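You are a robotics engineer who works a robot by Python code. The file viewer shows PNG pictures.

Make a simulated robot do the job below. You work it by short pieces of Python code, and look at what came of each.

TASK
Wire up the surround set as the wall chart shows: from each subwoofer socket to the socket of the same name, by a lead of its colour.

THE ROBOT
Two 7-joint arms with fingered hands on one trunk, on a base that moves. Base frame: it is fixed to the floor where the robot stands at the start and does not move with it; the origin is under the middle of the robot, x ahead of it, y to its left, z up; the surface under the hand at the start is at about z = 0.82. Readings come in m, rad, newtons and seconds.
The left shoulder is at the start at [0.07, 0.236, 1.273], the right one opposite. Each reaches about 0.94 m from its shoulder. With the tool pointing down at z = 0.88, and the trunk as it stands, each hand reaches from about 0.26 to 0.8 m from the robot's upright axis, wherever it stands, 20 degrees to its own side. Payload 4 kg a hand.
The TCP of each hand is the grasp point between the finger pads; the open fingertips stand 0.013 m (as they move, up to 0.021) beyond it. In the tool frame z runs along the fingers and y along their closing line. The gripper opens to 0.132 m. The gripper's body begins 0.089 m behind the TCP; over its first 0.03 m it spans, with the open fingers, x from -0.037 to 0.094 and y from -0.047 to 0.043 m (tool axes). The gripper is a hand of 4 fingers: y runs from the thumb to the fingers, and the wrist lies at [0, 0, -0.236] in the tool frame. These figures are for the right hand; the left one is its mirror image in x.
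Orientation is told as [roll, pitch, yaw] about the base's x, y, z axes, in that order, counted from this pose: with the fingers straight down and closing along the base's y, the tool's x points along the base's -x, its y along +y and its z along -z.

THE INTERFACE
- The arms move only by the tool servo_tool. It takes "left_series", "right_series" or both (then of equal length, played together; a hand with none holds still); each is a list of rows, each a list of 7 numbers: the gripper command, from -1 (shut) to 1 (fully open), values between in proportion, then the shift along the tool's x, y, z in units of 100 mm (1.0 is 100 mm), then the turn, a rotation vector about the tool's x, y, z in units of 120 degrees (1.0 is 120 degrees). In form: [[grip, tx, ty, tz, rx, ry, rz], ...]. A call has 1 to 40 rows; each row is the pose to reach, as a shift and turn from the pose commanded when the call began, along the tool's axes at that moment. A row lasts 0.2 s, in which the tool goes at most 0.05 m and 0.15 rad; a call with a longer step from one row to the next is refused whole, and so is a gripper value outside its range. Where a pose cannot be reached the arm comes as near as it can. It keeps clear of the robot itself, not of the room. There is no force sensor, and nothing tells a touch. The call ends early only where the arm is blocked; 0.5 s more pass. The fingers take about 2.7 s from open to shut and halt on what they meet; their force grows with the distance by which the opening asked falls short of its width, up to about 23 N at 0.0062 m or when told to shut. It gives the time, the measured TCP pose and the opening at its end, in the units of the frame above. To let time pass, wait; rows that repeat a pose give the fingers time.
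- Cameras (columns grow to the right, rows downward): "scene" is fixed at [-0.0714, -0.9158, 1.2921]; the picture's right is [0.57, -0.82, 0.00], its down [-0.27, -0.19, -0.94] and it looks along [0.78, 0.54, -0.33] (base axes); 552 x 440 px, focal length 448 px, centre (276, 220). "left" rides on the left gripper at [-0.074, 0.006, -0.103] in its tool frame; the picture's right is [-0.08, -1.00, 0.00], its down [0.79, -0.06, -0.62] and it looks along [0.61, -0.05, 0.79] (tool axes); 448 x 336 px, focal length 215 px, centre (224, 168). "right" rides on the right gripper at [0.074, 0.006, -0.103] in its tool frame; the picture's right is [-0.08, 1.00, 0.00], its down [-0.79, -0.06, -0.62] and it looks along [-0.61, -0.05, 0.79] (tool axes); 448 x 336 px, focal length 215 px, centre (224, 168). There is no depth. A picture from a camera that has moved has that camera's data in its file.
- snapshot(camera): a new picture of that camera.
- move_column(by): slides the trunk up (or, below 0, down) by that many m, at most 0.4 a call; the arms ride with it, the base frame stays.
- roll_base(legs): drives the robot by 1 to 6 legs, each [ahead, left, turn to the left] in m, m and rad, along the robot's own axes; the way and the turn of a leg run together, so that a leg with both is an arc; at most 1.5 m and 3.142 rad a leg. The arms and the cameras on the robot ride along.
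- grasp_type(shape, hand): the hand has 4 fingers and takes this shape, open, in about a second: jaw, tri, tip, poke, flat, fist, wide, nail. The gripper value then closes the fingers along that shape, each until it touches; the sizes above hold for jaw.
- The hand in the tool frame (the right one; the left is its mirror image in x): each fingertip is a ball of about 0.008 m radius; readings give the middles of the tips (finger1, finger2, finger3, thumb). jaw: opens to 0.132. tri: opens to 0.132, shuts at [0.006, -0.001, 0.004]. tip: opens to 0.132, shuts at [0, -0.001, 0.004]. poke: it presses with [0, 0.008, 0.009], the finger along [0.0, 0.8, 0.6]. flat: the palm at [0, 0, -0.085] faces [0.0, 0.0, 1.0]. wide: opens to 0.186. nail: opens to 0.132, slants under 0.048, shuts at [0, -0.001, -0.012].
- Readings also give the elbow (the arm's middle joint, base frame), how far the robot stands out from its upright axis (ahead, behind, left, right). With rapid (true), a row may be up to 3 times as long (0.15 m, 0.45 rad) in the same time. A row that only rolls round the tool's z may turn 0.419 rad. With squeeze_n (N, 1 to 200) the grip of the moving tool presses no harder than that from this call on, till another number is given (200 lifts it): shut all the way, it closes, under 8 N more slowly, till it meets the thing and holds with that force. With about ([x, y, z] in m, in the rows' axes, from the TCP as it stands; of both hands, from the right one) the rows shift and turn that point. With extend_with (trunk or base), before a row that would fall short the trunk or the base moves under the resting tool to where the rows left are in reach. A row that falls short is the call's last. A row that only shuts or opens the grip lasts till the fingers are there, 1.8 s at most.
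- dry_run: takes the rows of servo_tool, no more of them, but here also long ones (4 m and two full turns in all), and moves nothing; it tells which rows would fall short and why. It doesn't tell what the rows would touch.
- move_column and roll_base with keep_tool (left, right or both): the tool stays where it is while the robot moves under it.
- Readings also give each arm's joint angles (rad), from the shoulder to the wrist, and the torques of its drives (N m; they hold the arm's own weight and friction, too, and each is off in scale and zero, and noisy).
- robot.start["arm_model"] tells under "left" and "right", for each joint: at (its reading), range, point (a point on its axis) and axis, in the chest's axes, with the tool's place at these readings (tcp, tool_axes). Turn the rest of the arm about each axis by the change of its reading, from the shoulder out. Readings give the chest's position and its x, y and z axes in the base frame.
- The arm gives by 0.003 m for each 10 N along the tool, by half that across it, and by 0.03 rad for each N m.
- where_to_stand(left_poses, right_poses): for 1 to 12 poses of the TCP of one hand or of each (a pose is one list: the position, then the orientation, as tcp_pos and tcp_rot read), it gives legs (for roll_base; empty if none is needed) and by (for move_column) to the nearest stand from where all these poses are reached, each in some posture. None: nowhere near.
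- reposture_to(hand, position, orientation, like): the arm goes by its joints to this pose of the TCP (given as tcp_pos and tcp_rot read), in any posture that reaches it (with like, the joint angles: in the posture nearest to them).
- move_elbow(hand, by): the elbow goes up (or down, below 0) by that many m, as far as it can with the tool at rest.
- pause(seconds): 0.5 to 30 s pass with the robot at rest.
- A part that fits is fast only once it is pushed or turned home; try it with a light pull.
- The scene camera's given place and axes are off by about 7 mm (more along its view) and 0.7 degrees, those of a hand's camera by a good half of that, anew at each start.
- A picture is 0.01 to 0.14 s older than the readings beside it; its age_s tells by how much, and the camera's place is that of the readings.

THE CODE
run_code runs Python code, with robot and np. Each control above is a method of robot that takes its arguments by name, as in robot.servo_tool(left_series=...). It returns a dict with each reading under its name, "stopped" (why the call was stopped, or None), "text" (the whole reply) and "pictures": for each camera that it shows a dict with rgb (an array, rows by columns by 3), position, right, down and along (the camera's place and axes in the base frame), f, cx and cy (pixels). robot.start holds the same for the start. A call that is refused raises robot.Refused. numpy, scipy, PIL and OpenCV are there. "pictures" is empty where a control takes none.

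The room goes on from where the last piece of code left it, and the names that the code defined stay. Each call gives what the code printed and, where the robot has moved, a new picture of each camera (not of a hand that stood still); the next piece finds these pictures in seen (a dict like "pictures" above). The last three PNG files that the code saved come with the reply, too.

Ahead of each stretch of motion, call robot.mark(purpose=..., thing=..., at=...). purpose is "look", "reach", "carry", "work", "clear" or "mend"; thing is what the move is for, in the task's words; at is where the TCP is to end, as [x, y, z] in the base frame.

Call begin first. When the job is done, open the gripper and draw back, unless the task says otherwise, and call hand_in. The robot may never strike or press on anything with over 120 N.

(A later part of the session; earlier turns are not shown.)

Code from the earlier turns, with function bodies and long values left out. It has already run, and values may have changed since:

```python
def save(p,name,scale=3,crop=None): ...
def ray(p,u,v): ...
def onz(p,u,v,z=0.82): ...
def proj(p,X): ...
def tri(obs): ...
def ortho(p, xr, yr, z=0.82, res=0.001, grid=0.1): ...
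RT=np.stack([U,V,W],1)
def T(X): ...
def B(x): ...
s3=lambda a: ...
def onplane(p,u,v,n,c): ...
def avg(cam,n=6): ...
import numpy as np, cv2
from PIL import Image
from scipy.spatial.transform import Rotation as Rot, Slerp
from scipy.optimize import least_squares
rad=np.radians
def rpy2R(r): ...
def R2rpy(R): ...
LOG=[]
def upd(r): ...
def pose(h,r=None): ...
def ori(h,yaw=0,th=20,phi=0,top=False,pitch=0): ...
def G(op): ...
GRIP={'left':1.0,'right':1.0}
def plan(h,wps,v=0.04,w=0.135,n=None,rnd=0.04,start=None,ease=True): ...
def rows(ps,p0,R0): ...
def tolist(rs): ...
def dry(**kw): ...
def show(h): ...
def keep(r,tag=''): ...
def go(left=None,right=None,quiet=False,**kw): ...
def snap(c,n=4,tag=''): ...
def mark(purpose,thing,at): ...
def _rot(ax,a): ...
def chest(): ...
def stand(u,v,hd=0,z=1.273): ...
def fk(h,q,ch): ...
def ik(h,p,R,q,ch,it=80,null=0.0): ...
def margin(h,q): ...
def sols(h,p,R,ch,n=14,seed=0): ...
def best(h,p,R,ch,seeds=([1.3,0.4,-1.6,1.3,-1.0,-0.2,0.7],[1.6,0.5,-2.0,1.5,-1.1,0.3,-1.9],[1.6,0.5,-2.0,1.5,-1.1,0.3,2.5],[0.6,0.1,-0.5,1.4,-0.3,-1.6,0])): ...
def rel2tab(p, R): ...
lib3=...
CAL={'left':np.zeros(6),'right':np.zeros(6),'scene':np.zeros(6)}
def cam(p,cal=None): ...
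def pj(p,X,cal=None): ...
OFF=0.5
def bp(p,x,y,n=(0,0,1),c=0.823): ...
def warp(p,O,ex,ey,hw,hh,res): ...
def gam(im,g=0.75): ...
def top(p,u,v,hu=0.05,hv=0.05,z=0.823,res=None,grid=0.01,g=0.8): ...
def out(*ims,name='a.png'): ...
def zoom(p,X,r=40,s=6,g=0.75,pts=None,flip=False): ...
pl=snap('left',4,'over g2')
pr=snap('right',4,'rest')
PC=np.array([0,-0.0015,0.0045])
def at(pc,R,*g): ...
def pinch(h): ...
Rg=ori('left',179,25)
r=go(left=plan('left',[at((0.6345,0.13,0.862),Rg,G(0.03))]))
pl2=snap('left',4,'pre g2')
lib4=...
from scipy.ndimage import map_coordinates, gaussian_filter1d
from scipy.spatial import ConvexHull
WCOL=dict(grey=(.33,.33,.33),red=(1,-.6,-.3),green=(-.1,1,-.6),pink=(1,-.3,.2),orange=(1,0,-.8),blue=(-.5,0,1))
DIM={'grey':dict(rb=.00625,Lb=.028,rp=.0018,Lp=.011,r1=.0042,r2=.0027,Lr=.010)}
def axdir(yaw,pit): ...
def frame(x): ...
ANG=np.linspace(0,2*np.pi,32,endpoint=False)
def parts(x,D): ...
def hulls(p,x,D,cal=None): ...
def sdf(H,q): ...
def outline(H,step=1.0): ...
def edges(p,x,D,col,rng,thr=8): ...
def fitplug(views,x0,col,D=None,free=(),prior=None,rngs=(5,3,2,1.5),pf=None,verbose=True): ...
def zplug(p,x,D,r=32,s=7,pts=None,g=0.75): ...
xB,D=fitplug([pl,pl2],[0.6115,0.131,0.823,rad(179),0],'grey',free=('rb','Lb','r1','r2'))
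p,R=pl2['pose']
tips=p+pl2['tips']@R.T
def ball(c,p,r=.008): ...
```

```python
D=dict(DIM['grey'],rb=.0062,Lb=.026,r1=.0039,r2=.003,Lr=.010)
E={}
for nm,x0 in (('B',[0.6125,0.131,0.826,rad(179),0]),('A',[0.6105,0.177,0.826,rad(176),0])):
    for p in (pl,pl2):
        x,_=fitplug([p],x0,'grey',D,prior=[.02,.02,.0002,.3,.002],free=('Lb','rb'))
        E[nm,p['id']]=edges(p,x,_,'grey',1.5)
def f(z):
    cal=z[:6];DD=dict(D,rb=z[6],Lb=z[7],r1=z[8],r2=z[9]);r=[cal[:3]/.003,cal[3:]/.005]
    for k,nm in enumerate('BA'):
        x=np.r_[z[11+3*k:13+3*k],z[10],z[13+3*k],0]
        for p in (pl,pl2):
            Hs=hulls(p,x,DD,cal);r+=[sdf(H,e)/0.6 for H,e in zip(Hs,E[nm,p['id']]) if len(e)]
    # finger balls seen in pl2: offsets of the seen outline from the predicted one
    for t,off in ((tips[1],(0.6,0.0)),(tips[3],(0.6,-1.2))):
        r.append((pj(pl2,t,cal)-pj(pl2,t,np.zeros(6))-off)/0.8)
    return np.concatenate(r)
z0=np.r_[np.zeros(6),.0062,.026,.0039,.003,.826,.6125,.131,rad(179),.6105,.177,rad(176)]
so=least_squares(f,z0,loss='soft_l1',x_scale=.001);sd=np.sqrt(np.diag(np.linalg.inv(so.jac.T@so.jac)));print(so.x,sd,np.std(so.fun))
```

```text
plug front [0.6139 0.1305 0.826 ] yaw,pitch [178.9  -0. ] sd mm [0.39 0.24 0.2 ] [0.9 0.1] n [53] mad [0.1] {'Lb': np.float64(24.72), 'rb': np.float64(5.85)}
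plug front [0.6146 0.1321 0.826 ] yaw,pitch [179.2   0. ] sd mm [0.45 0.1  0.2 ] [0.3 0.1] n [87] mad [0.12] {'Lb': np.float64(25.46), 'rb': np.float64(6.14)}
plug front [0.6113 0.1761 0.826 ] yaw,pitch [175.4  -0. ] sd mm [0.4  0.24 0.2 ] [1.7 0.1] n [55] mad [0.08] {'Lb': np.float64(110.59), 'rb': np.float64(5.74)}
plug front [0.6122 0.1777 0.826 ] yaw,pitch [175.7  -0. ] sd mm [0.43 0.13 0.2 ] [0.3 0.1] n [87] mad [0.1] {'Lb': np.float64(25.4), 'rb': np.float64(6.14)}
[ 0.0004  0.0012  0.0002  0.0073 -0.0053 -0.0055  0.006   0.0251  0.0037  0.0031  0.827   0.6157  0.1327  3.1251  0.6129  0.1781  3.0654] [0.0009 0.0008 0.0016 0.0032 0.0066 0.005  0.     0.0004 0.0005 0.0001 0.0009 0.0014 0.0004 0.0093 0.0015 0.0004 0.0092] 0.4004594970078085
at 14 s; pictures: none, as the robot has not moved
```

```python
DIM['grey']=dict(rb=.0061,Lb=.0252,rp=.0018,Lp=.010,r1=.0039,r2=.003,Lr=.010);D=DIM['grey']
ZT=0.8203;PC=np.array([0,-0.001,0.0043])
r=go(left=plan('left',[at((0.6363,0.1321,0.8283),ori('left',179.2,25),G(0.024))],v=0.015))
print(r['left_fingertips'],pinch('left'),r['left_joint torques'])
pl3=snap('left',4,'at g2')
x3,_=fitplug([pl3],[0.6148,0.1321,0.8264,rad(179),0],'grey',prior=[.02,.02,.02,.3,.002])
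out(zplug(pl3,x3,D,50,6,g=0.6))
```

```text
t 14.7 rows 4 err mm [-0.7  0.2  2.8] deg [-0.16  0.04  0.28]
left tcp [0.6374 0.1333 0.835 ] z [-0.423  0.001 -0.906] y [ 0.009  1.    -0.003] open 0.0231 q [ 1.66  0.38 -2.22  1.57 -1.14  0.48 -2.04] elbow [0.6  0.31 1.28]
[[-0.0226, 0.1009, -0.0111], [-0.0001, 0.0191, 0.0051], [0.0229, 0.1023, -0.0117], [0.0007, -0.0206, 0.0035]] [0.6356 0.1323 0.8311] [18.64, 1.34, 4.91, -3.36, 0.0, -0.05, 0.24]
plug front [0.6153 0.1312 0.8268] yaw,pitch [179.3  -0. ] sd mm [1.03 0.1  0.52] [0.3 0.1] n [73] mad [0.15] {}
at 15 s; pictures: scene, left, a.png
```

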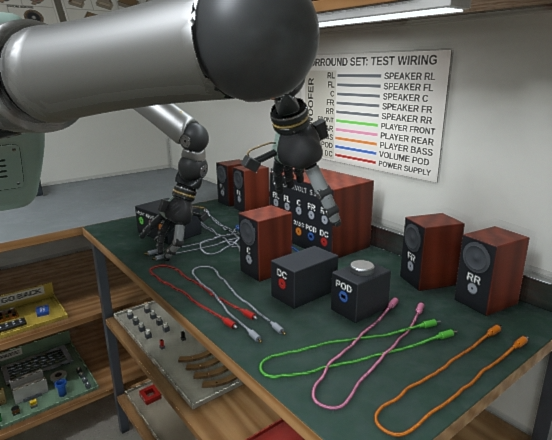

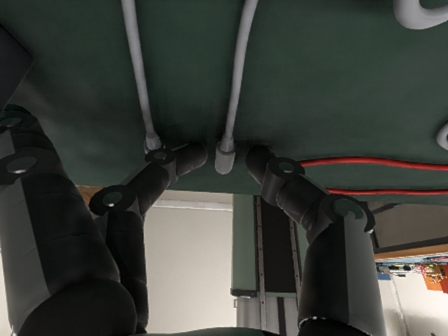

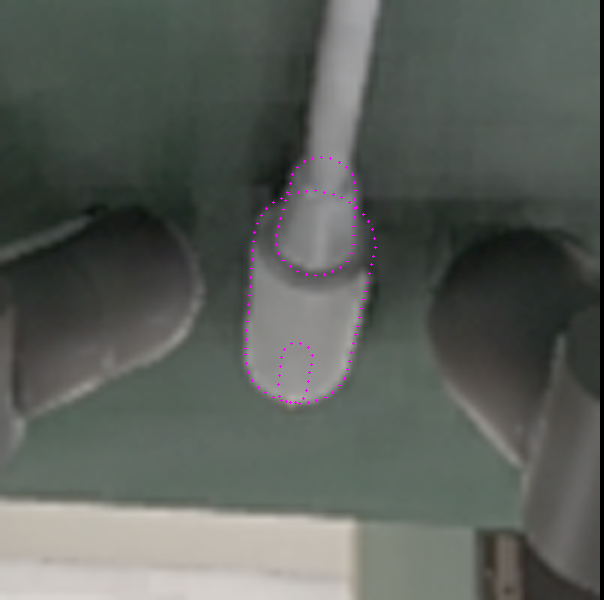

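```python
import re
for t in LOG[-2:]: print([l for l in t.split('\n') if 'left_joint' in l or 'left_tcp' in l or 'chest' in l])
print(LOG[-1][:300])
for p in (pl2,pl3):
    o,M=cam(p);pp,R=p['pose'];print(R.T@(o-pp),(R.T@M).round(4).tolist(),p['age_s'])
print(robot.snapshot(camera='left')['text'])
```

```text
['left_tcp_pos: [0.6451, -0.0586, 0.8655]', 'left_tcp_rot: [0.001, 0.437, -0.318]', 'left_joint angles: [1.763, 0.384, -2.264, 1.651, -1.112, 0.534, -1.986]', 'left_joint torques: [20.09, 1.21, 5.83, -3.31, -0.11, 0.38, 0.24]', 'chest position: [0.1899, -0.097, 1.2725]', 'chest axes: [[0.9598, -0.2806, -0.0035], [0.2806, 0.9598, 0.001], [0.0031, -0.002, 1.0]]']
['left_tcp_pos: [0.6485, -0.0589, 0.835]', 'left_tcp_rot: [-0.003, 0.437, -0.307]', 'left_joint angles: [1.662, 0.38, -2.222, 1.566, -1.141, 0.483, -2.035]', 'left_joint torques: [18.64, 1.34, 4.91, -3.36, 0.0, -0.05, 0.24]', 'chest position: [0.1907, -0.0972, 1.2751]', 'chest axes: [[0.9598, -0.2806, -0.0029], [0.2806, 0.9598, 0.0009], [0.0026, -0.0017, 1.0]]']
time: 14.7
left_tcp_pos: [0.6485, -0.0589, 0.835]
left_tcp_rot: [-0.003, 0.437, -0.307]
left_opening: 0.0231
left_shape: tip
left_fingertips: [[-0.0226, 0.1009, -0.0111], [-0.0001, 0.0191, 0.0051], [0.0229, 0.1023, -0.0117], [0.0007, -0.0206, 0.0035]]
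left_joint angles: [1.662, 0.38, -2.222, 1.566, 
[-0.0761  0.0061 -0.103 ] [[-0.0804, 0.7852, 0.614], [-0.9968, -0.0629, -0.05], [-0.0006, -0.6161, 0.7877]] 0.04
[-0.0759  0.0042 -0.1033] [[-0.0759, 0.7846, 0.6154], [-0.9971, -0.0611, -0.045], [0.0023, -0.617, 0.787]] 0.043
taken
at 15 s; pictures: none, as the robot has not moved
```

```python
for t in LOG[-2:]: print([l for l in t.split('\n') if 'right_tcp' in l or 'robot x' in l or 'right_joint a' in l or 'trunk' in l])
pr2=snap('right',4,'rest2')
for p in (pr,pr2): print(p['position'],p['along'],p['right'])
def shift(a,b,box):
    A=cv2.cvtColor(a['rgb'],cv2.COLOR_RGB2GRAY).astype(np.float32)[box[1]:box[3],box[0]:box[2]];Bm=cv2.cvtColor(b['rgb'],cv2.COLOR_RGB2GRAY).astype(np.float32)[box[1]:box[3],box[0]:box[2]]
    w=np.eye(2,3,dtype=np.float32);c,w=cv2.findTransformECC(A,Bm,w,cv2.MOTION_TRANSLATION,(3,100,1e-6),None,3);return w[:,2].round(2)
print(shift(pr,pr2,(140,40,220,140)),shift(pr,pr2,(140,150,260,240)))
for X in ((0.84,-0.36,0.92),(1.02,-0.42,0.9)): print(pj(pr2,X)-pj(pr,X))
```

```text
['right_tcp_pos: [0.5936, -0.5284, 1.0682]', 'right_tcp_rot: [0.227, -0.37, -0.544]', 'right_joint angles: [1.873, 1.246, -1.623, 2.208, -1.36, -0.052, 1.189]', 'trunk travel left (down, up): [-0.753, 0.187]', 'robot x, y, heading: [0.1862, -0.0926, -0.281]']
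['right_tcp_pos: [0.5932, -0.5282, 1.0682]', 'right_tcp_rot: [0.227, -0.37, -0.544]', 'right_joint angles: [1.868, 1.246, -1.627, 2.208, -1.356, -0.056, 1.187]', 'trunk travel left (down, up): [-0.753, 0.187]', 'robot x, y, heading: [0.1862, -0.0926, -0.281]']
[ 0.4962 -0.4922  1.1337] [ 0.7974 -0.3301 -0.5051] [0.4956 0.8358 0.2362]
[ 0.4936 -0.4901  1.1364] [ 0.7983 -0.3285 -0.5047] [0.4936 0.8369 0.2362]
[0.09 0.18] [-0.15 -0.56]
[-0.831   0.3129]
[-0.7225 -0.2787]
at 15 s; pictures: none, as the robot has not moved
```

```python
def nudge(h,d,rot=None,g=None,n=2,about=None):
    "rows for a small shift (table frame) and turn (rotvec, deg, about a point) from the pose as it stands"
    p,R=pose(h);g0=GRIP[h];g=g0 if g is None else g;o=[]
    for i in range(1,n+1):
        f=i/n;Q=Rot.from_rotvec(rad(np.array(rot if rot is not None else [0,0,0.]))*f).as_matrix();c=p if about is None else np.array(about)
        o.append((c+Q@(p-c)+np.array(d)*f,Q@R,g))
    return o
r=go(left=nudge('left',(0.001,-0.0003,-0.0027),n=1))
print(r['left_fingertips'],pinch('left'),r['left_joint torques'])
pl4=snap('left',4,'at g2 b')
x4,_=fitplug([pl4],[0.6148,0.1321,0.8264,rad(179),0],'grey',prior=[.02,.02,.02,.3,.002])
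def incam(p,x):
    o,M=cam(p);return (np.array(x[:3])-o)@M
print(incam(pl3,x3),incam(pl4,x4), cam(pl4)[1]@(incam(pl3,x3)-incam(pl4,x4)))
out(zplug(pl4,x4,D,50,6,g=0.6))
```

```text
t 15.2 rows 1 err mm [-0.9 -0.2  2.4] deg [-0.1   0.17 -0.12]
left tcp [0.6374 0.1328 0.8347] z [-0.426  0.001 -0.905] y [ 0.011  1.    -0.005] open 0.0238 q [ 1.66  0.38 -2.22  1.56 -1.14  0.49 -2.04] elbow [0.6  0.31 1.28]
[[-0.0226, 0.1009, -0.0111], [0.0, 0.0202, 0.0051], [0.0232, 0.1029, -0.0122], [0.0002, -0.0197, 0.0024]] [0.6356 0.1318 0.8308] [15.1, -0.23, 3.09, -5.0, 1.09, -1.53, 0.28]
plug front [0.615  0.1315 0.826 ] yaw,pitch [179.3  -0. ] sd mm [1.08 0.11 0.53] [0.3 0.1] n [75] mad [0.15] {}
[-0.0003 -0.0011  0.1516] [-0.0007 -0.001   0.152 ] [ 0.0004 -0.0004  0.    ]
at 15 s; pictures: scene, a.png
```

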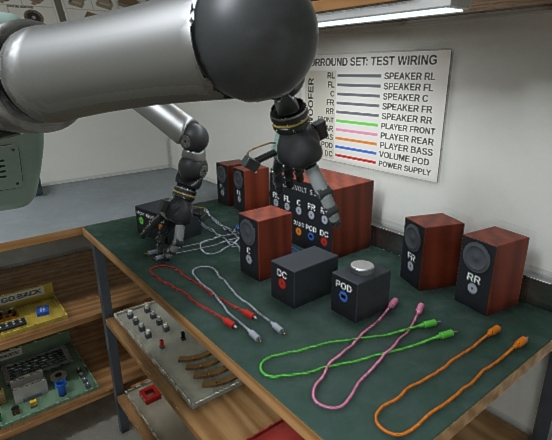

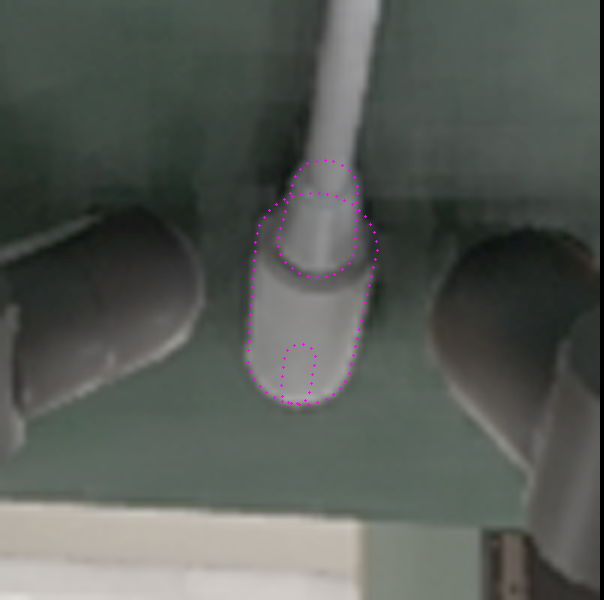

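```python
ps=nudge('left',(0,0,0.0028),n=1);ps=ps+[(ps[-1][0],ps[-1][1],-1.0)]
r=go(left=ps)
print(r['left_fingertips'],pinch('left'),r['left_joint torques'])
pl5=snap('left',4,'g2 closed')
x5,_=fitplug([pl5],[0.6148,0.1321,0.8264,rad(179),0],'grey',prior=[.02,.02,.02,.3,.1])
print(incam(pl5,x5))
out(zplug(pl5,x5,D,50,6,g=0.6))
```

```text
t 16.1 rows 2 err mm [ 1.3 -2.2 -2.4] deg [-0.05  0.06 -0.2 ]
left tcp [0.6387 0.1306 0.8351] z [-0.427  0.001 -0.904] y [ 0.015  1.    -0.005] open 0.0139 q [ 1.66  0.38 -2.22  1.56 -1.14  0.49 -2.04] elbow [0.6  0.31 1.29]
[[-0.023, 0.1001, -0.0098], [-0.0004, 0.0129, 0.0054], [0.0232, 0.1029, -0.0122], [0.0, -0.018, 0.0028]] [0.6369 0.1296 0.8312] [18.21, 2.12, 3.2, -4.67, -0.32, -1.02, 0.36]
plug front [0.6297 0.127  0.834 ] yaw,pitch [185.7   7.3] sd mm [3.31 0.28 1.4 ] [0.7 3. ] n [52] mad [0.23] {}
[ 0.0027 -0.0013  0.1378]
at 16 s; pictures: scene, left, a.png
```

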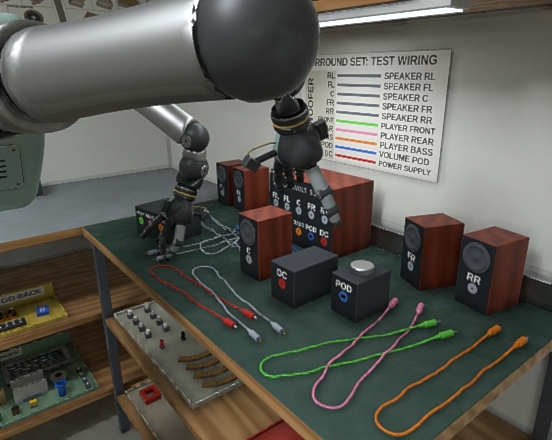

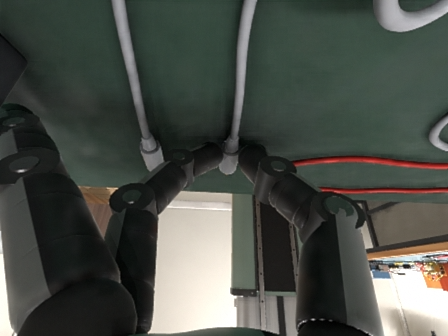

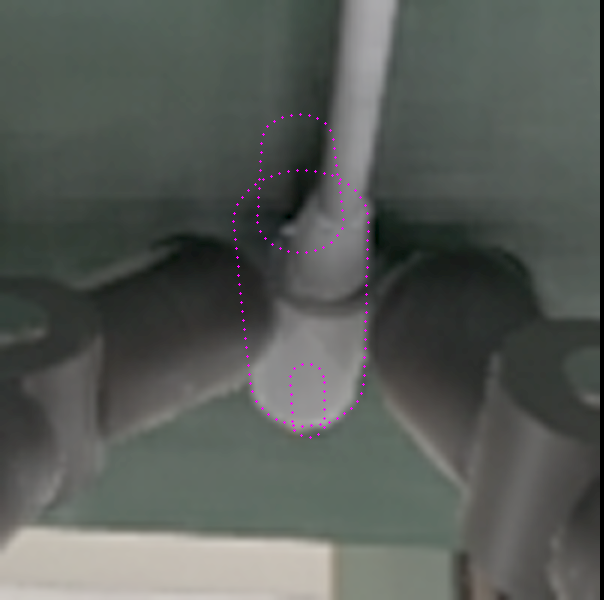

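```python
mark('carry','grey lead, plug for speaker C',(0.70,-0.096,0.865))
r=go(left=nudge('left',(0,0,0.032),n=4))
print(r['left_fingertips'],pinch('left'),r['left_joint torques'])
pl6=snap('left',4,'g2 lifted')
c=pj(pl6,pinch('left'))
out(zoom(pl5,c,45,7,0.6),zoom(pl6,c,45,7,0.6))
```

```text
t 17.7 rows 4 err mm [-1.   1.2 -2.1] deg [ 0.41 -0.35  0.26]
left tcp [0.6378 0.1317 0.865 ] z [-0.421  0.006 -0.907] y [0.01  1.    0.002] open 0.0 q [ 1.72  0.4  -2.2   1.62 -1.18  0.51 -2.02] elbow [0.6  0.32 1.3 ]
[[-0.0233, 0.0978, -0.0077], [-0.0002, 0.0056, 0.0061], [0.0234, 0.102, -0.0122], [0.0002, -0.0098, 0.004]] [0.6359 0.1307 0.8611] [19.59, 0.21, 5.9, -3.51, -0.2, 0.54, 0.17]
at 18 s; pictures: scene, left, a.png
```

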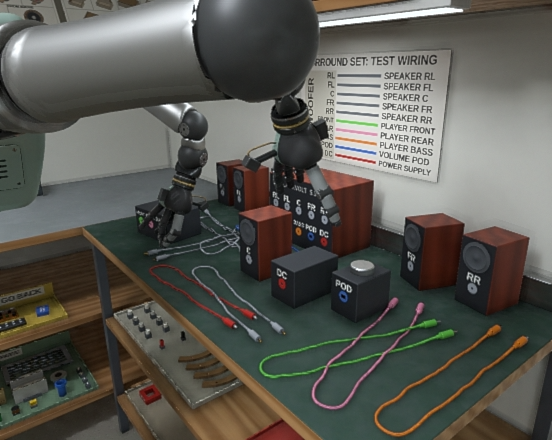

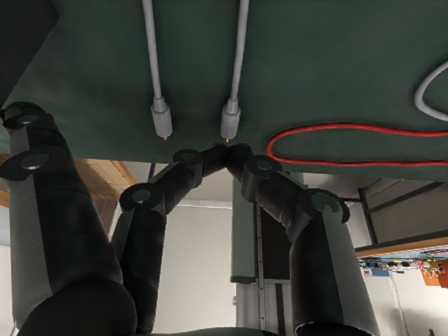

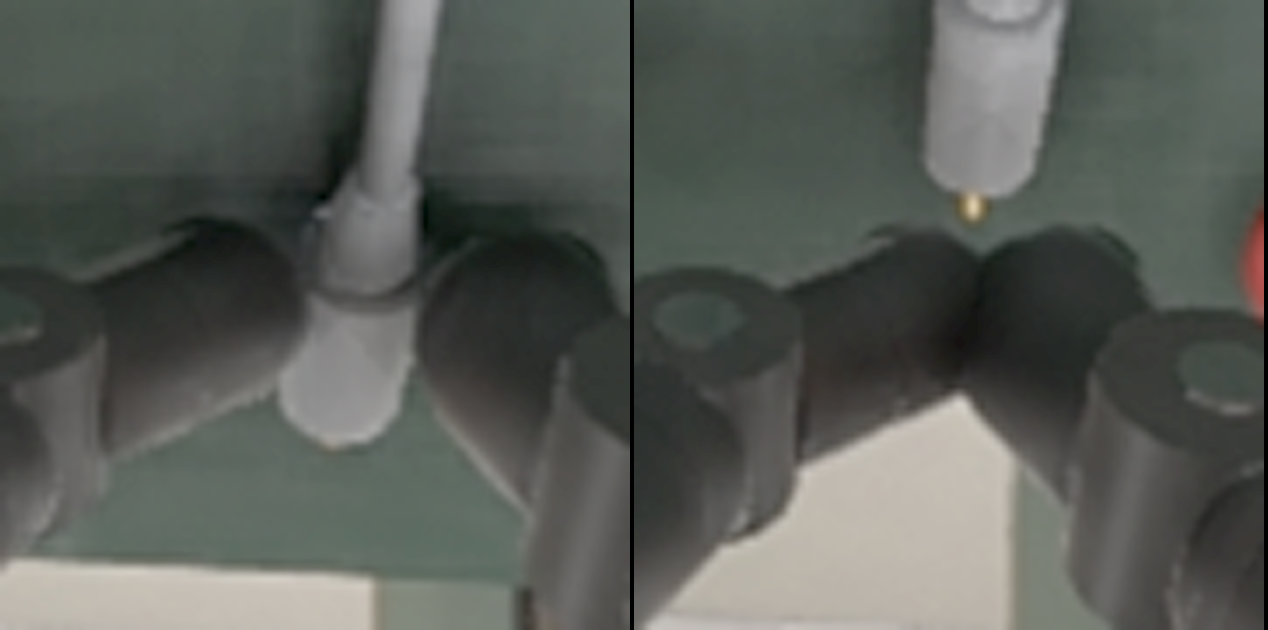

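```python
mark('mend','grey lead, plug near the front edge',(0.6365,0.131,0.82))
r=upd(robot.grasp_type(shape='nail',hand='left'));GRIP['left']=1.0;print(r['left_fingertips'])
r=go(left=nudge('left',(0,0,-0.008),g=G(0.024),n=1)+nudge('left',(0,0,-0.008),g=G(0.024),n=1)*2)
print(r['left_fingertips'],r['left_joint torques'])
pl7=snap('left',6,'nail')
p,R=pl7['pose'];tips=p+pl7['tips']@R.T
out(zoom(pl7,(tips[1]+tips[3])/2,75,7,0.45,np.vstack([ball(tips[1],pl7),ball(tips[3],pl7)]))[150:-150])
```

```text
[[-0.0233, 0.0997, -0.0087], [-0.0001, 0.0683, 0.0082], [0.0231, 0.0983, -0.0086], [0.0002, -0.069, 0.0065]]
t 19.9 rows 3 err mm [-0.  -0.5  0.7] deg [0. 0. 0.]
left tcp [0.6378 0.1311 0.8574] z [-0.421  0.006 -0.907] y [0.01  1.    0.002] open 0.0877 q [ 1.7   0.39 -2.2   1.6  -1.17  0.5  -2.02] elbow [0.6  0.31 1.3 ]
[[-0.0228, 0.1023, -0.0118], [0.0, 0.046, 0.0048], [0.0231, 0.0983, -0.0086], [0.0002, -0.055, 0.0043]] [20.34, 1.03, 6.01, -3.28, -0.17, 0.44, 0.19]
at 21 s; pictures: scene, left, a.png
```

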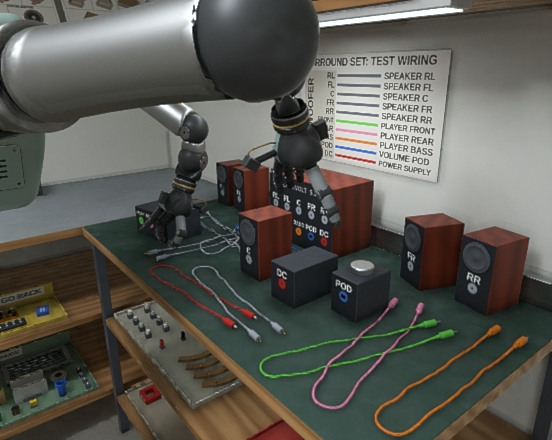

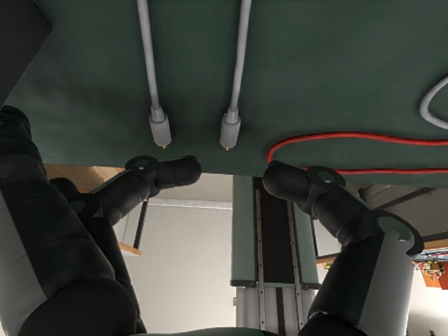

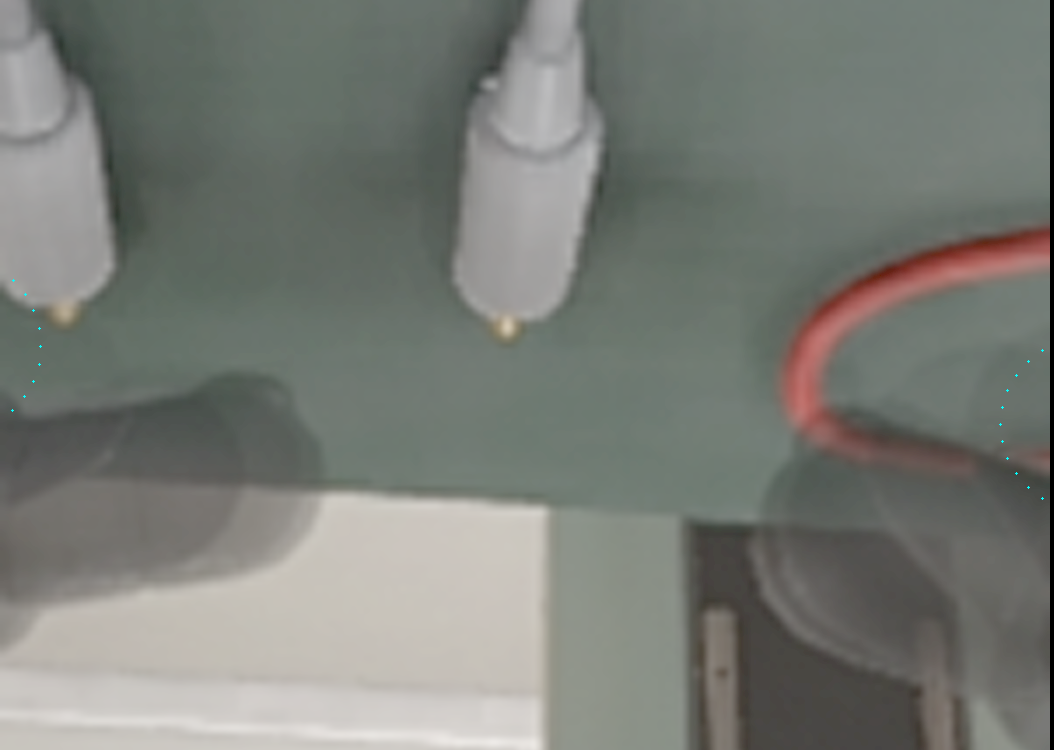

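```python
pl7=snap('left',6,'nail')
ps7=snap('scene',6,'nail')
out(zoom(pl7,(230,160),75,7,0.45)[250:-250],zoom(ps7,pinch('left'),35,8,0.5))
```

```text
at 21 s; pictures: a.png
```

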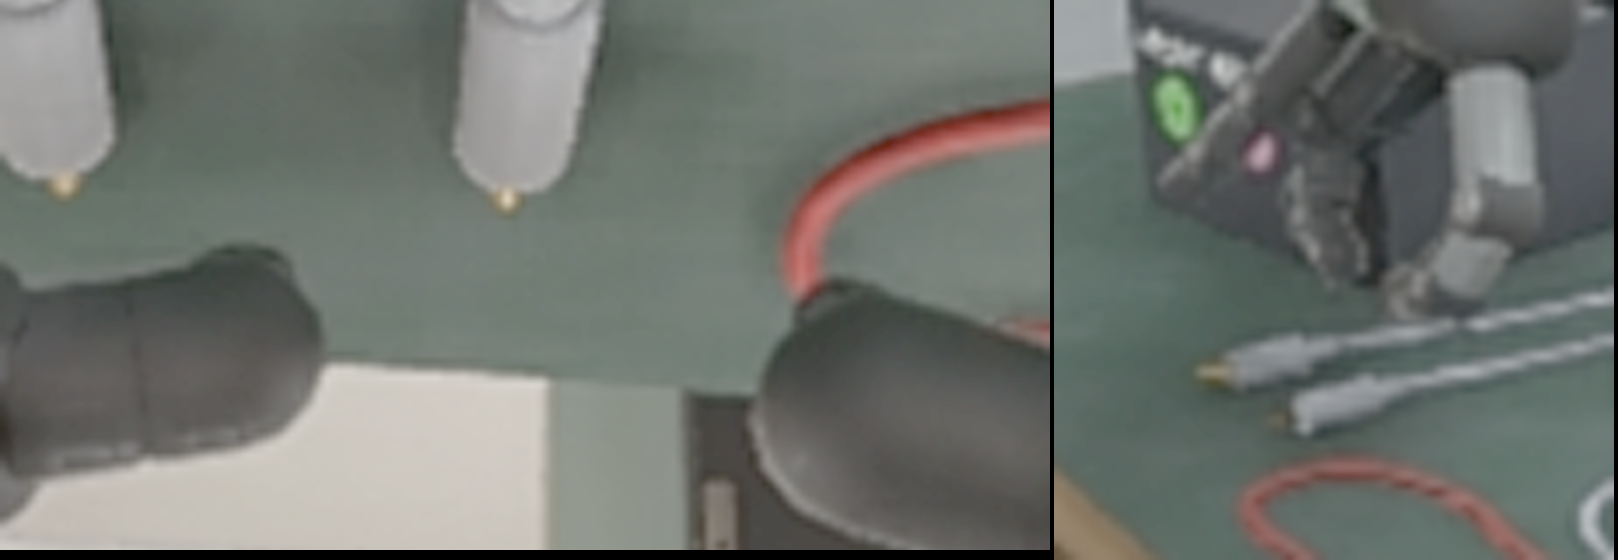

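```python
r=upd(robot.pause(seconds=0.5));print(r['left_fingertips'],r['left_opening'],r['left_joint torques']);show('left')
p,R=pose('left');tips=p+np.array(r['left_fingertips'])@R.T;print(tips)
out(zoom(pl7,(230,160),110,5,0.45,np.vstack([ball(tips[1],pl7),ball(tips[3],pl7)]))[350:-150])
```

```text
[[-0.0228, 0.1023, -0.0118], [0.0001, 0.0173, -0.0117], [0.0231, 0.0983, -0.0086], [-0.0003, -0.0236, -0.0127]] 0.0248 [19.99, 0.03, 6.25, -3.38, -0.13, 0.43, 0.2]
left tcp [0.6379 0.1312 0.8574] z [-0.421  0.006 -0.907] y [0.01  1.    0.002] open 0.0248 q [ 1.7   0.39 -2.2   1.6  -1.17  0.5  -2.02] elbow [0.6  0.31 1.3 ]
[[0.6646 0.2333 0.8587]
 [0.6429 0.1485 0.8681]
 [0.6216 0.2297 0.8751]
 [0.6433 0.1076 0.8687]]
at 21 s; pictures: scene, a.png
```

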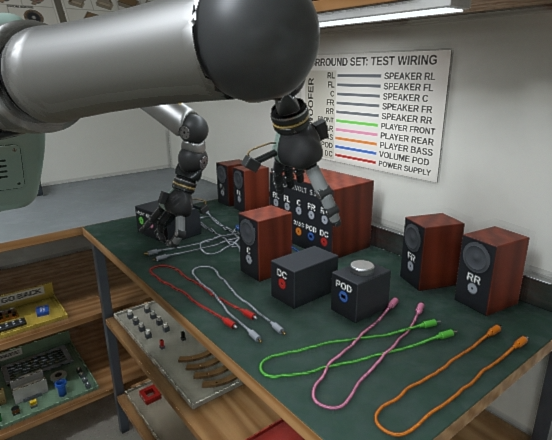

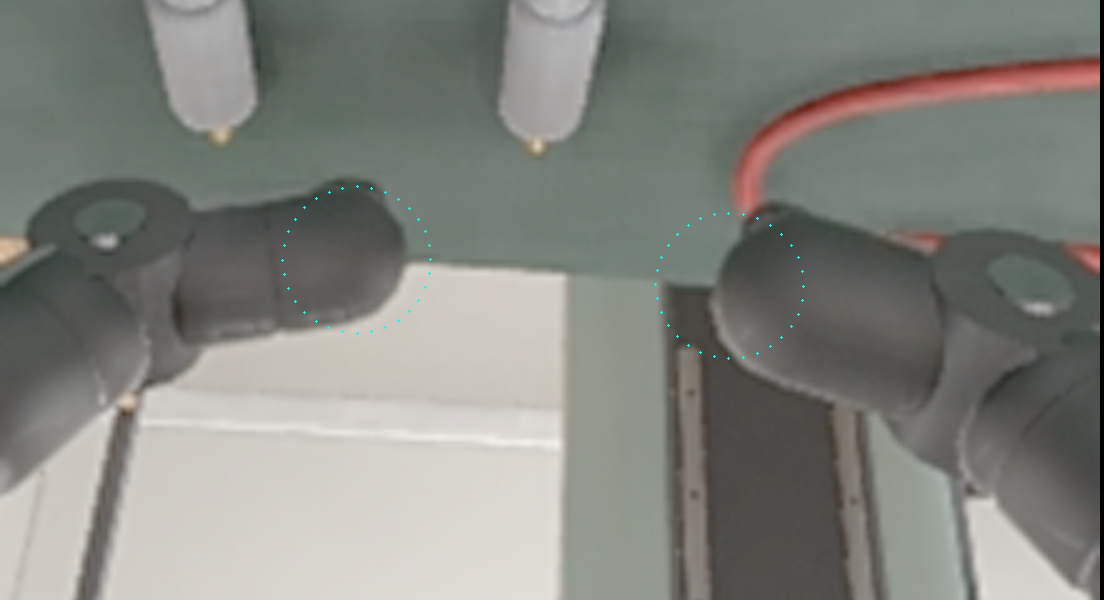

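```python
def intool(p,px,xt):
    pp,R=p['pose'];n=R[:,0];X=bp(p,px[0],px[1],n,pp@n+xt);return R.T@(X-pp)
pl8=snap('left',6,'nail rest')
print('nail .035',intool(pl7,(142,165.6),-.010),intool(pl7,(326,177),-.011),intool(pl7,(189,171.5),0),intool(pl7,(279,178),0))
out(gam(cv2.resize(pl8['rgb'][90:300,40:420],None,fx=4,fy=4,interpolation=cv2.INTER_CUBIC),0.45))
print('tip',[intool(pl5,q,-.010) for q in ((179,157),(132,197),(281,166),(340,210))])
```

```text
nail .035 [-0.01    0.0394 -0.0217] [-0.011  -0.0498 -0.0229] [ 0.      0.0185 -0.0119] [ 0.     -0.0312 -0.0128]
tip [array([-0.01  ,  0.0235, -0.0136]), array([-0.01  ,  0.0377, -0.0431]), array([-0.01  , -0.0294, -0.016 ]), array([-0.01  , -0.0483, -0.0445])]
at 21 s; pictures: a.png
```

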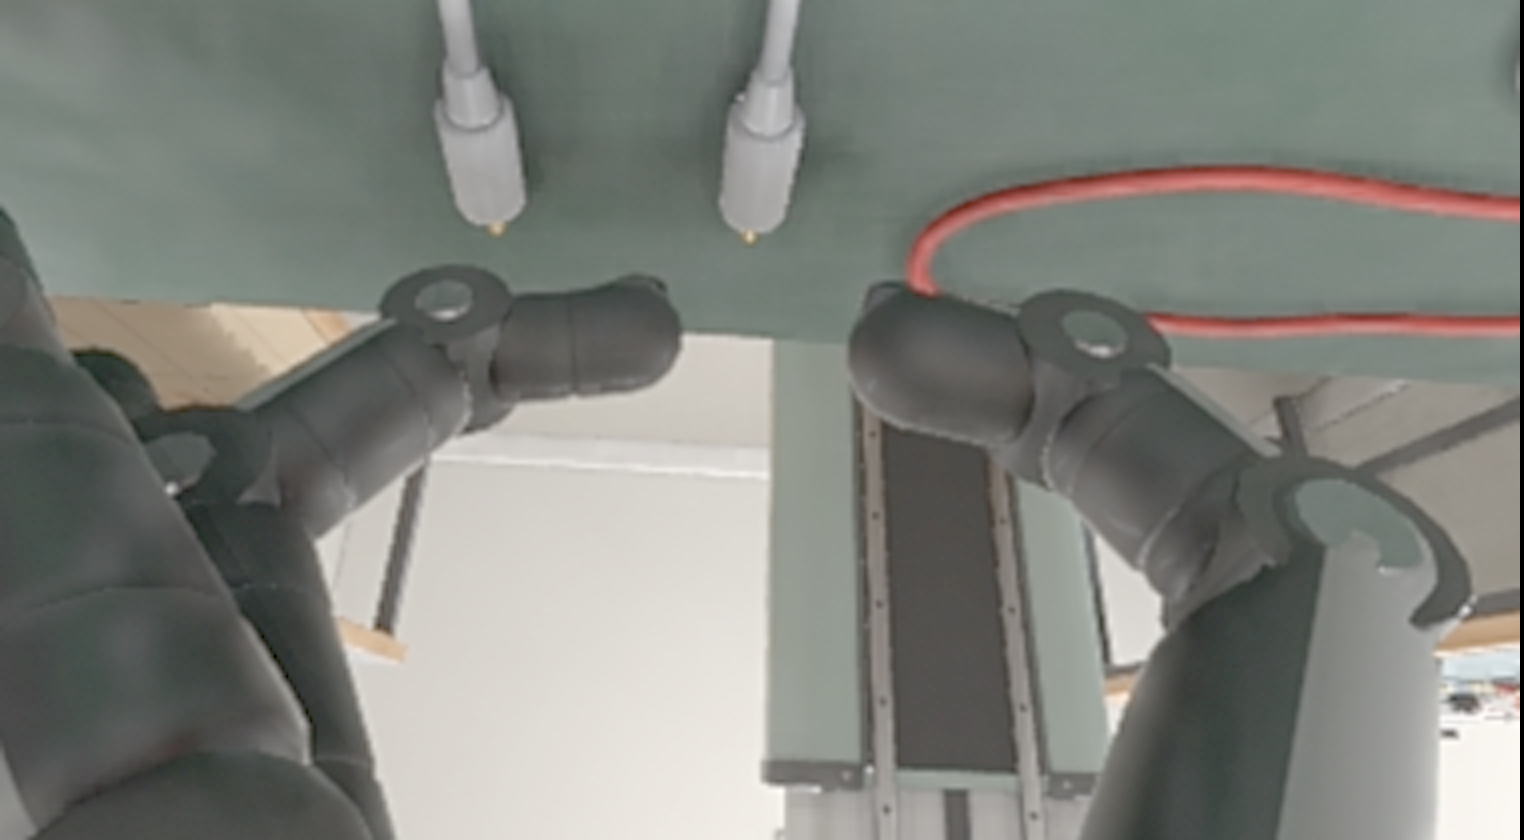

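```python
x8,_=fitplug([pl8],[0.6148,0.130,0.8268,rad(179),0],'grey',prior=[.02,.02,.0005,.3,.002])
PC=np.array([0,-0.0025,-0.0122])
a=axdir(x8[3],0);gp=x8[:3]-a*0.0315;gp[2]=0.8315
Rg=ori('left',np.degrees(x8[3]),2)
r=go(left=plan('left',[at(gp+[0,0,0.018],Rg,G(0.021)),at(gp,Rg,G(0.021))],v=0.012,rnd=0.008))
print(r['left_fingertips'],pinch('left'),r['left_joint torques'])
pl9=snap('left',4,'nail at')
x9,_=fitplug([pl9],x8,'grey',prior=[.02,.02,.02,.3,.002])
out(zplug(pl9,x9,D,50,6,g=0.6))
```

```text
plug front [0.614  0.1271 0.8271] yaw,pitch [179.5  -0. ] sd mm [0.61 0.11 0.4 ] [0.3 0.1] n [81] mad [0.13] {}
t 23.1 rows 6 err mm [ 1.8  1.8 -2.2] deg [-0.12 -0.17 -0.18]
left tcp [0.6469 0.1312 0.8171] z [-0.032 -0.002 -0.999] y [ 0.011  1.    -0.002] open 0.0223 q [ 1.64  0.55 -2.15  1.91 -1.04 -0.09 -1.85] elbow [0.58 0.36 1.28]
[[-0.023, 0.1001, -0.0101], [-0.0001, 0.0189, -0.0111], [0.0232, 0.1019, -0.0118], [-0.0003, -0.021, -0.0117]] [0.6473 0.1287 0.8293] [17.81, 0.57, 6.03, -1.59, 0.06, 0.17, 0.19]
plug front [0.6138 0.1274 0.8268] yaw,pitch [179.4   0. ] sd mm [0.63 0.09 0.53] [0.3 0.1] n [101] mad [0.14] {}
at 23 s; pictures: scene, left, a.png
```

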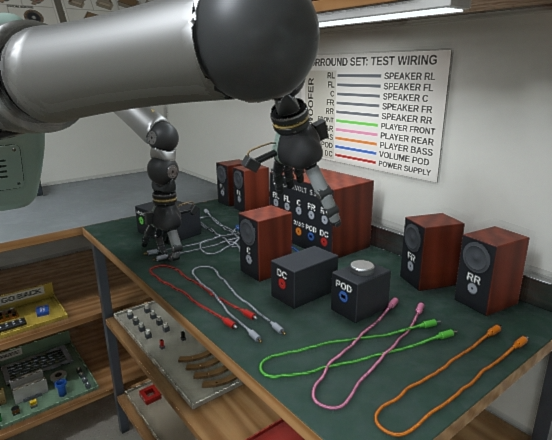

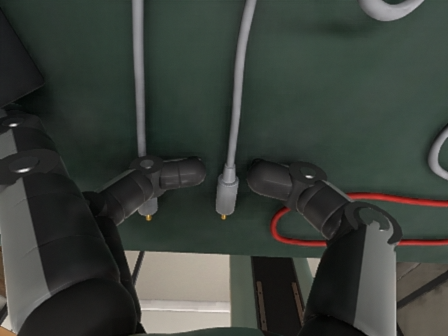

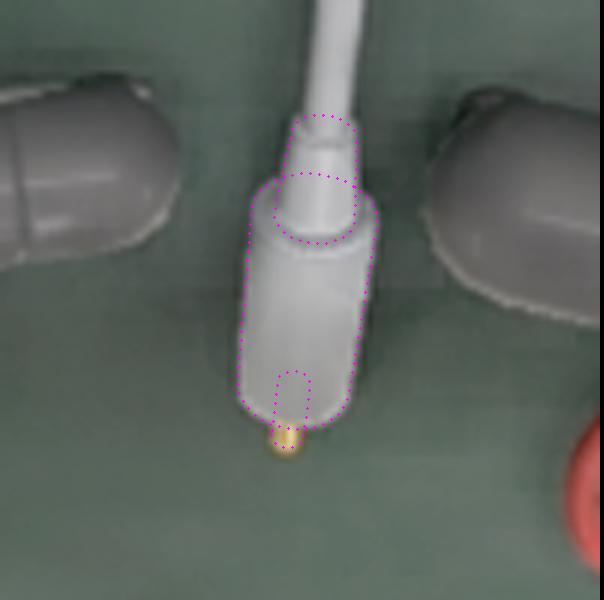

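```python
ps=nudge('left',(-0.0003,-0.0005,-0.001),n=1);ps=ps+[(ps[-1][0],ps[-1][1],-1.0)]
r=go(left=ps,squeeze_n=5)
print(r['left_fingertips'],pinch('left'),r['left_joint torques'])
import time;time.sleep(1.5)
pl10=snap('left',4,'nail closed')
out(zoom(pl9,(228,185),45,7,0.6),zoom(pl10,(228,185),45,7,0.6))
```

```text
t 25.2 rows 2 err mm [2.2 0.5 1.9] deg [ 0.63 -0.12 -0.02]
left tcp [0.6488 0.1312 0.818 ] z [-0.03   0.009 -1.   ] y [0.012 1.    0.009] open 0.0011 q [ 1.64  0.54 -2.15  1.91 -1.05 -0.09 -1.84] elbow [0.58 0.36 1.28]
[[-0.0227, 0.0962, -0.0073], [-0.0005, 0.007, -0.011], [0.0231, 0.097, -0.0068], [0.0003, -0.0124, -0.012]] [0.6491 0.1286 0.8302] [16.58, -0.36, 6.06, -1.73, 0.99, 0.29, 0.22]
at 25 s; pictures: scene, left, a.png
```

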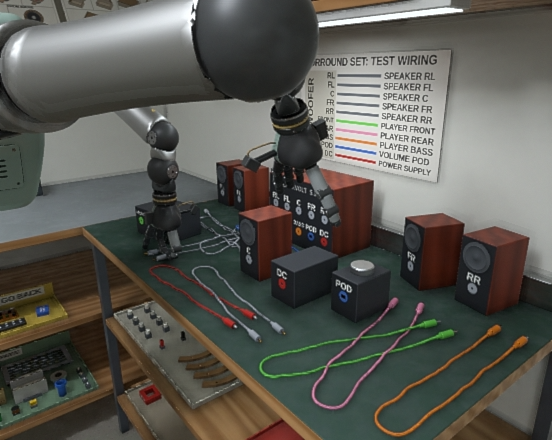

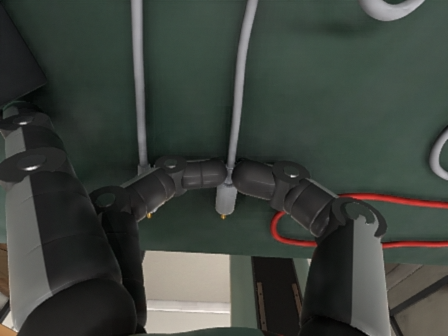

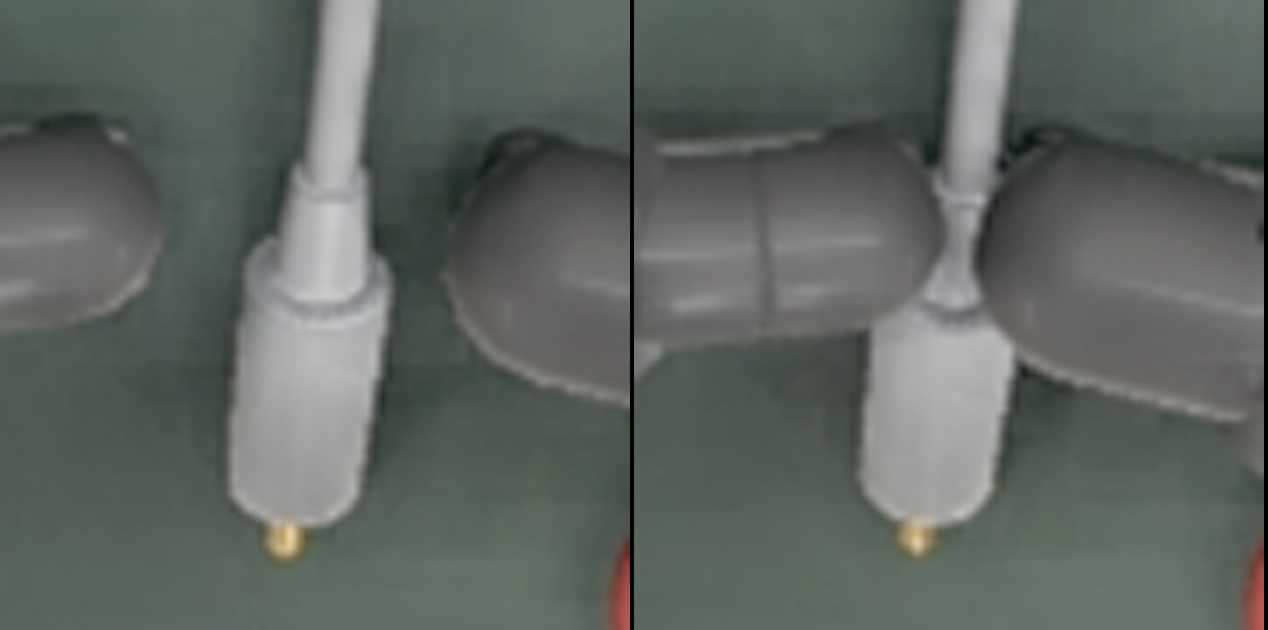

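```python
mark('carry','grey lead, plug for speaker C',(0.70,-0.096,0.865))
r=go(left=nudge('left',(0,0,0.024),n=3))
print(r['left_fingertips'],pinch('left'),r['left_joint torques'])
time.sleep(1.0)
pl11=snap('left',4,'nail lifted');ps11=snap('scene',6,'')
out(zoom(pl11,(228,175),45,7,0.6),zoom(ps11,pinch('left'),30,10,0.6))
```

```text
t 26.3 rows 3 err mm [-3.  -0.9  0.1] deg [-0.74  0.06  0.14]
left tcp [0.6458 0.1303 0.8421] z [-0.031 -0.004 -1.   ] y [ 0.009  1.    -0.004] open 0.0015 q [ 1.68  0.57 -2.13  1.96 -1.08 -0.06 -1.83] elbow [0.58 0.37 1.29]
[[-0.0236, 0.0871, -0.0006], [-0.0005, 0.007, -0.011], [0.0226, 0.0922, -0.0037], [0.0003, -0.0124, -0.012]] [0.6462 0.1279 0.8543] [17.28, -0.29, 6.53, -2.11, 0.13, 0.25, 0.12]
at 27 s; pictures: scene, left, a.png
```

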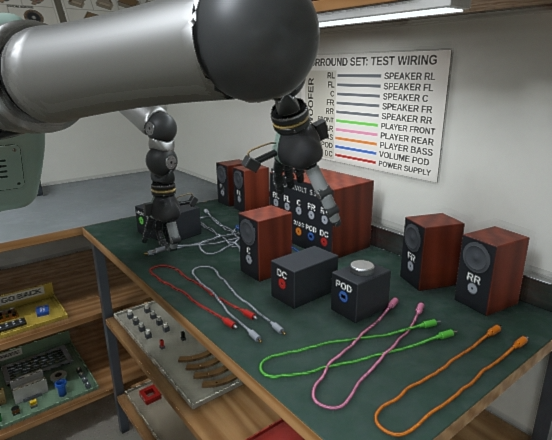

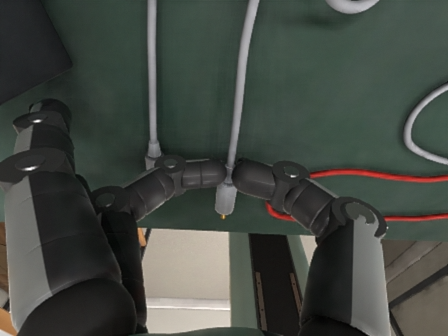

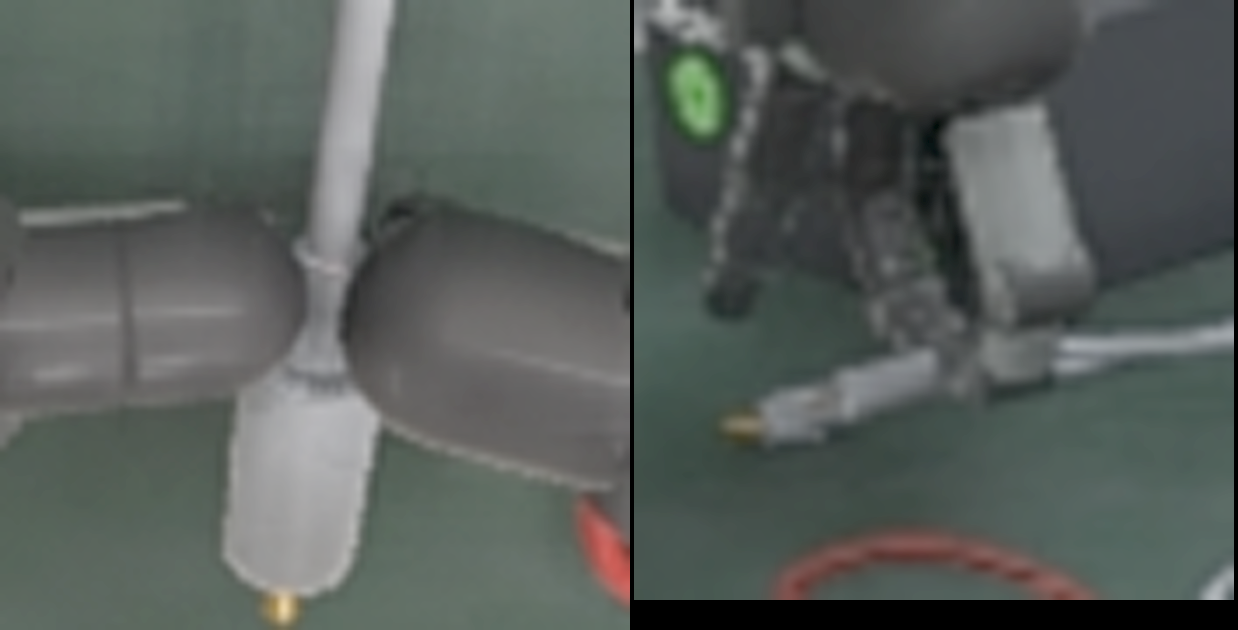

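```python
def x2tool(p,x):
    o,M=cam(p);a,l,w=frame(x);return (np.array(x[:3])-o)@M,a@M
x11,_=fitplug([pl11],x9+[0,0,0.024,0,0],'grey',prior=[.003,.003,.003,.1,.1])
print(x2tool(pl9,x9),x2tool(pl11,x11))
wp=[at((0.635,0.10,0.895),ori('left',205,2)),at((0.62,0.0,0.90),ori('left',275,3,8)),at((0.645,-0.085,0.875),ori('left',345,4,22)),at((0.668,-0.096,0.866),ori('left',360,4,25))]
ps=plan('left',wp);print(len(ps),dry(left=ps))
```

```text
plug front [0.6138 0.1288 0.8502] yaw,pitch [178.2   3. ] sd mm [1.03 0.13 0.75] [0.6 1.4] n [74] mad [0.11] {}
(array([0.0006, 0.0262, 0.1409]), array([-0.0764,  0.7651,  0.6394])) (array([0.0001, 0.0261, 0.1404]), array([-0.097 ,  0.7957,  0.5979]))
26 left hand would fall short: row 26 (row 26: joint 3, 7 at its end (1 is at the shoulder); short by 0.002 m and 1.239 rad; another posture of the arm reaches the last pose; with extend_with the robot looks for a place from which the rows are in reach)
left fingertips at the last pose, as now bent (base frame): [[0.565, -0.365, 0.893], [0.609, -0.296, 0.868], [0.608, -0.38, 0.9], [0.614, -0.279, 0.861]]
at 27 s; pictures: scene
```

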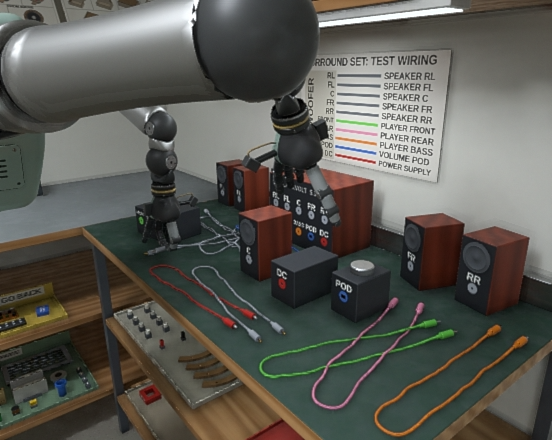

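```python
fix=r'''
def rows(ps,p0,R0):
    o=[];last=np.zeros(3)
    for p,R,g in ps:
        v=Rot.from_matrix(R0.T@R).as_rotvec();n=np.linalg.norm(v)
        if n>1e-6:
            v2=v*(n-2*np.pi)/n
            if np.linalg.norm(v2-last)<np.linalg.norm(v-last): v=v2
        last=v;o.append([g]+list(R0.T@(p-p0)/0.1)+list(v/(2*np.pi/3)))
    return o
'''
open('lib1.py','a').write(fix);exec(fix)
t=dry(left=ps);print(t)
if 'every row' in t:
    r=go(left=ps,squeeze_n=12)
    print(r['left_fingertips'],pinch('left'),r['left_joint torques'])
    time.sleep(1.0)
    pl12=snap('left',4,'before C');ps12=snap('scene',6,'')
    out(zoom(pl12,(228,200),70,5,0.6),zoom(ps12,pinch('left'),40,8,0.6))
```

```text
every row is in reach
left fingertips at the last pose, as now bent (base frame): [[0.565, -0.365, 0.893], [0.609, -0.296, 0.868], [0.608, -0.38, 0.9], [0.614, -0.279, 0.861]]
t 32.2 rows 26 err mm [ 3.  -1.1 -0.7] deg [-0.05  0.24  0.26]
left tcp [ 0.6718 -0.1045  0.8553] z [ 0.068 -0.422 -0.904] y [ 0.006 -0.906  0.423] open 0.0 q [ 1.26  0.38 -1.62  1.78 -1.01 -0.26  1.26] elbow [0.59 0.31 1.18]
[[-0.023, 0.0817, 0.002], [-0.0006, 0.0062, -0.0095], [0.0234, 0.0821, 0.0024], [0.0003, -0.0124, -0.012]] [ 0.671  -0.0971  0.8653] [17.67, -0.51, 8.09, -0.13, 1.22, 0.28, 0.12]
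at 32 s; pictures: scene, left, a.png
```

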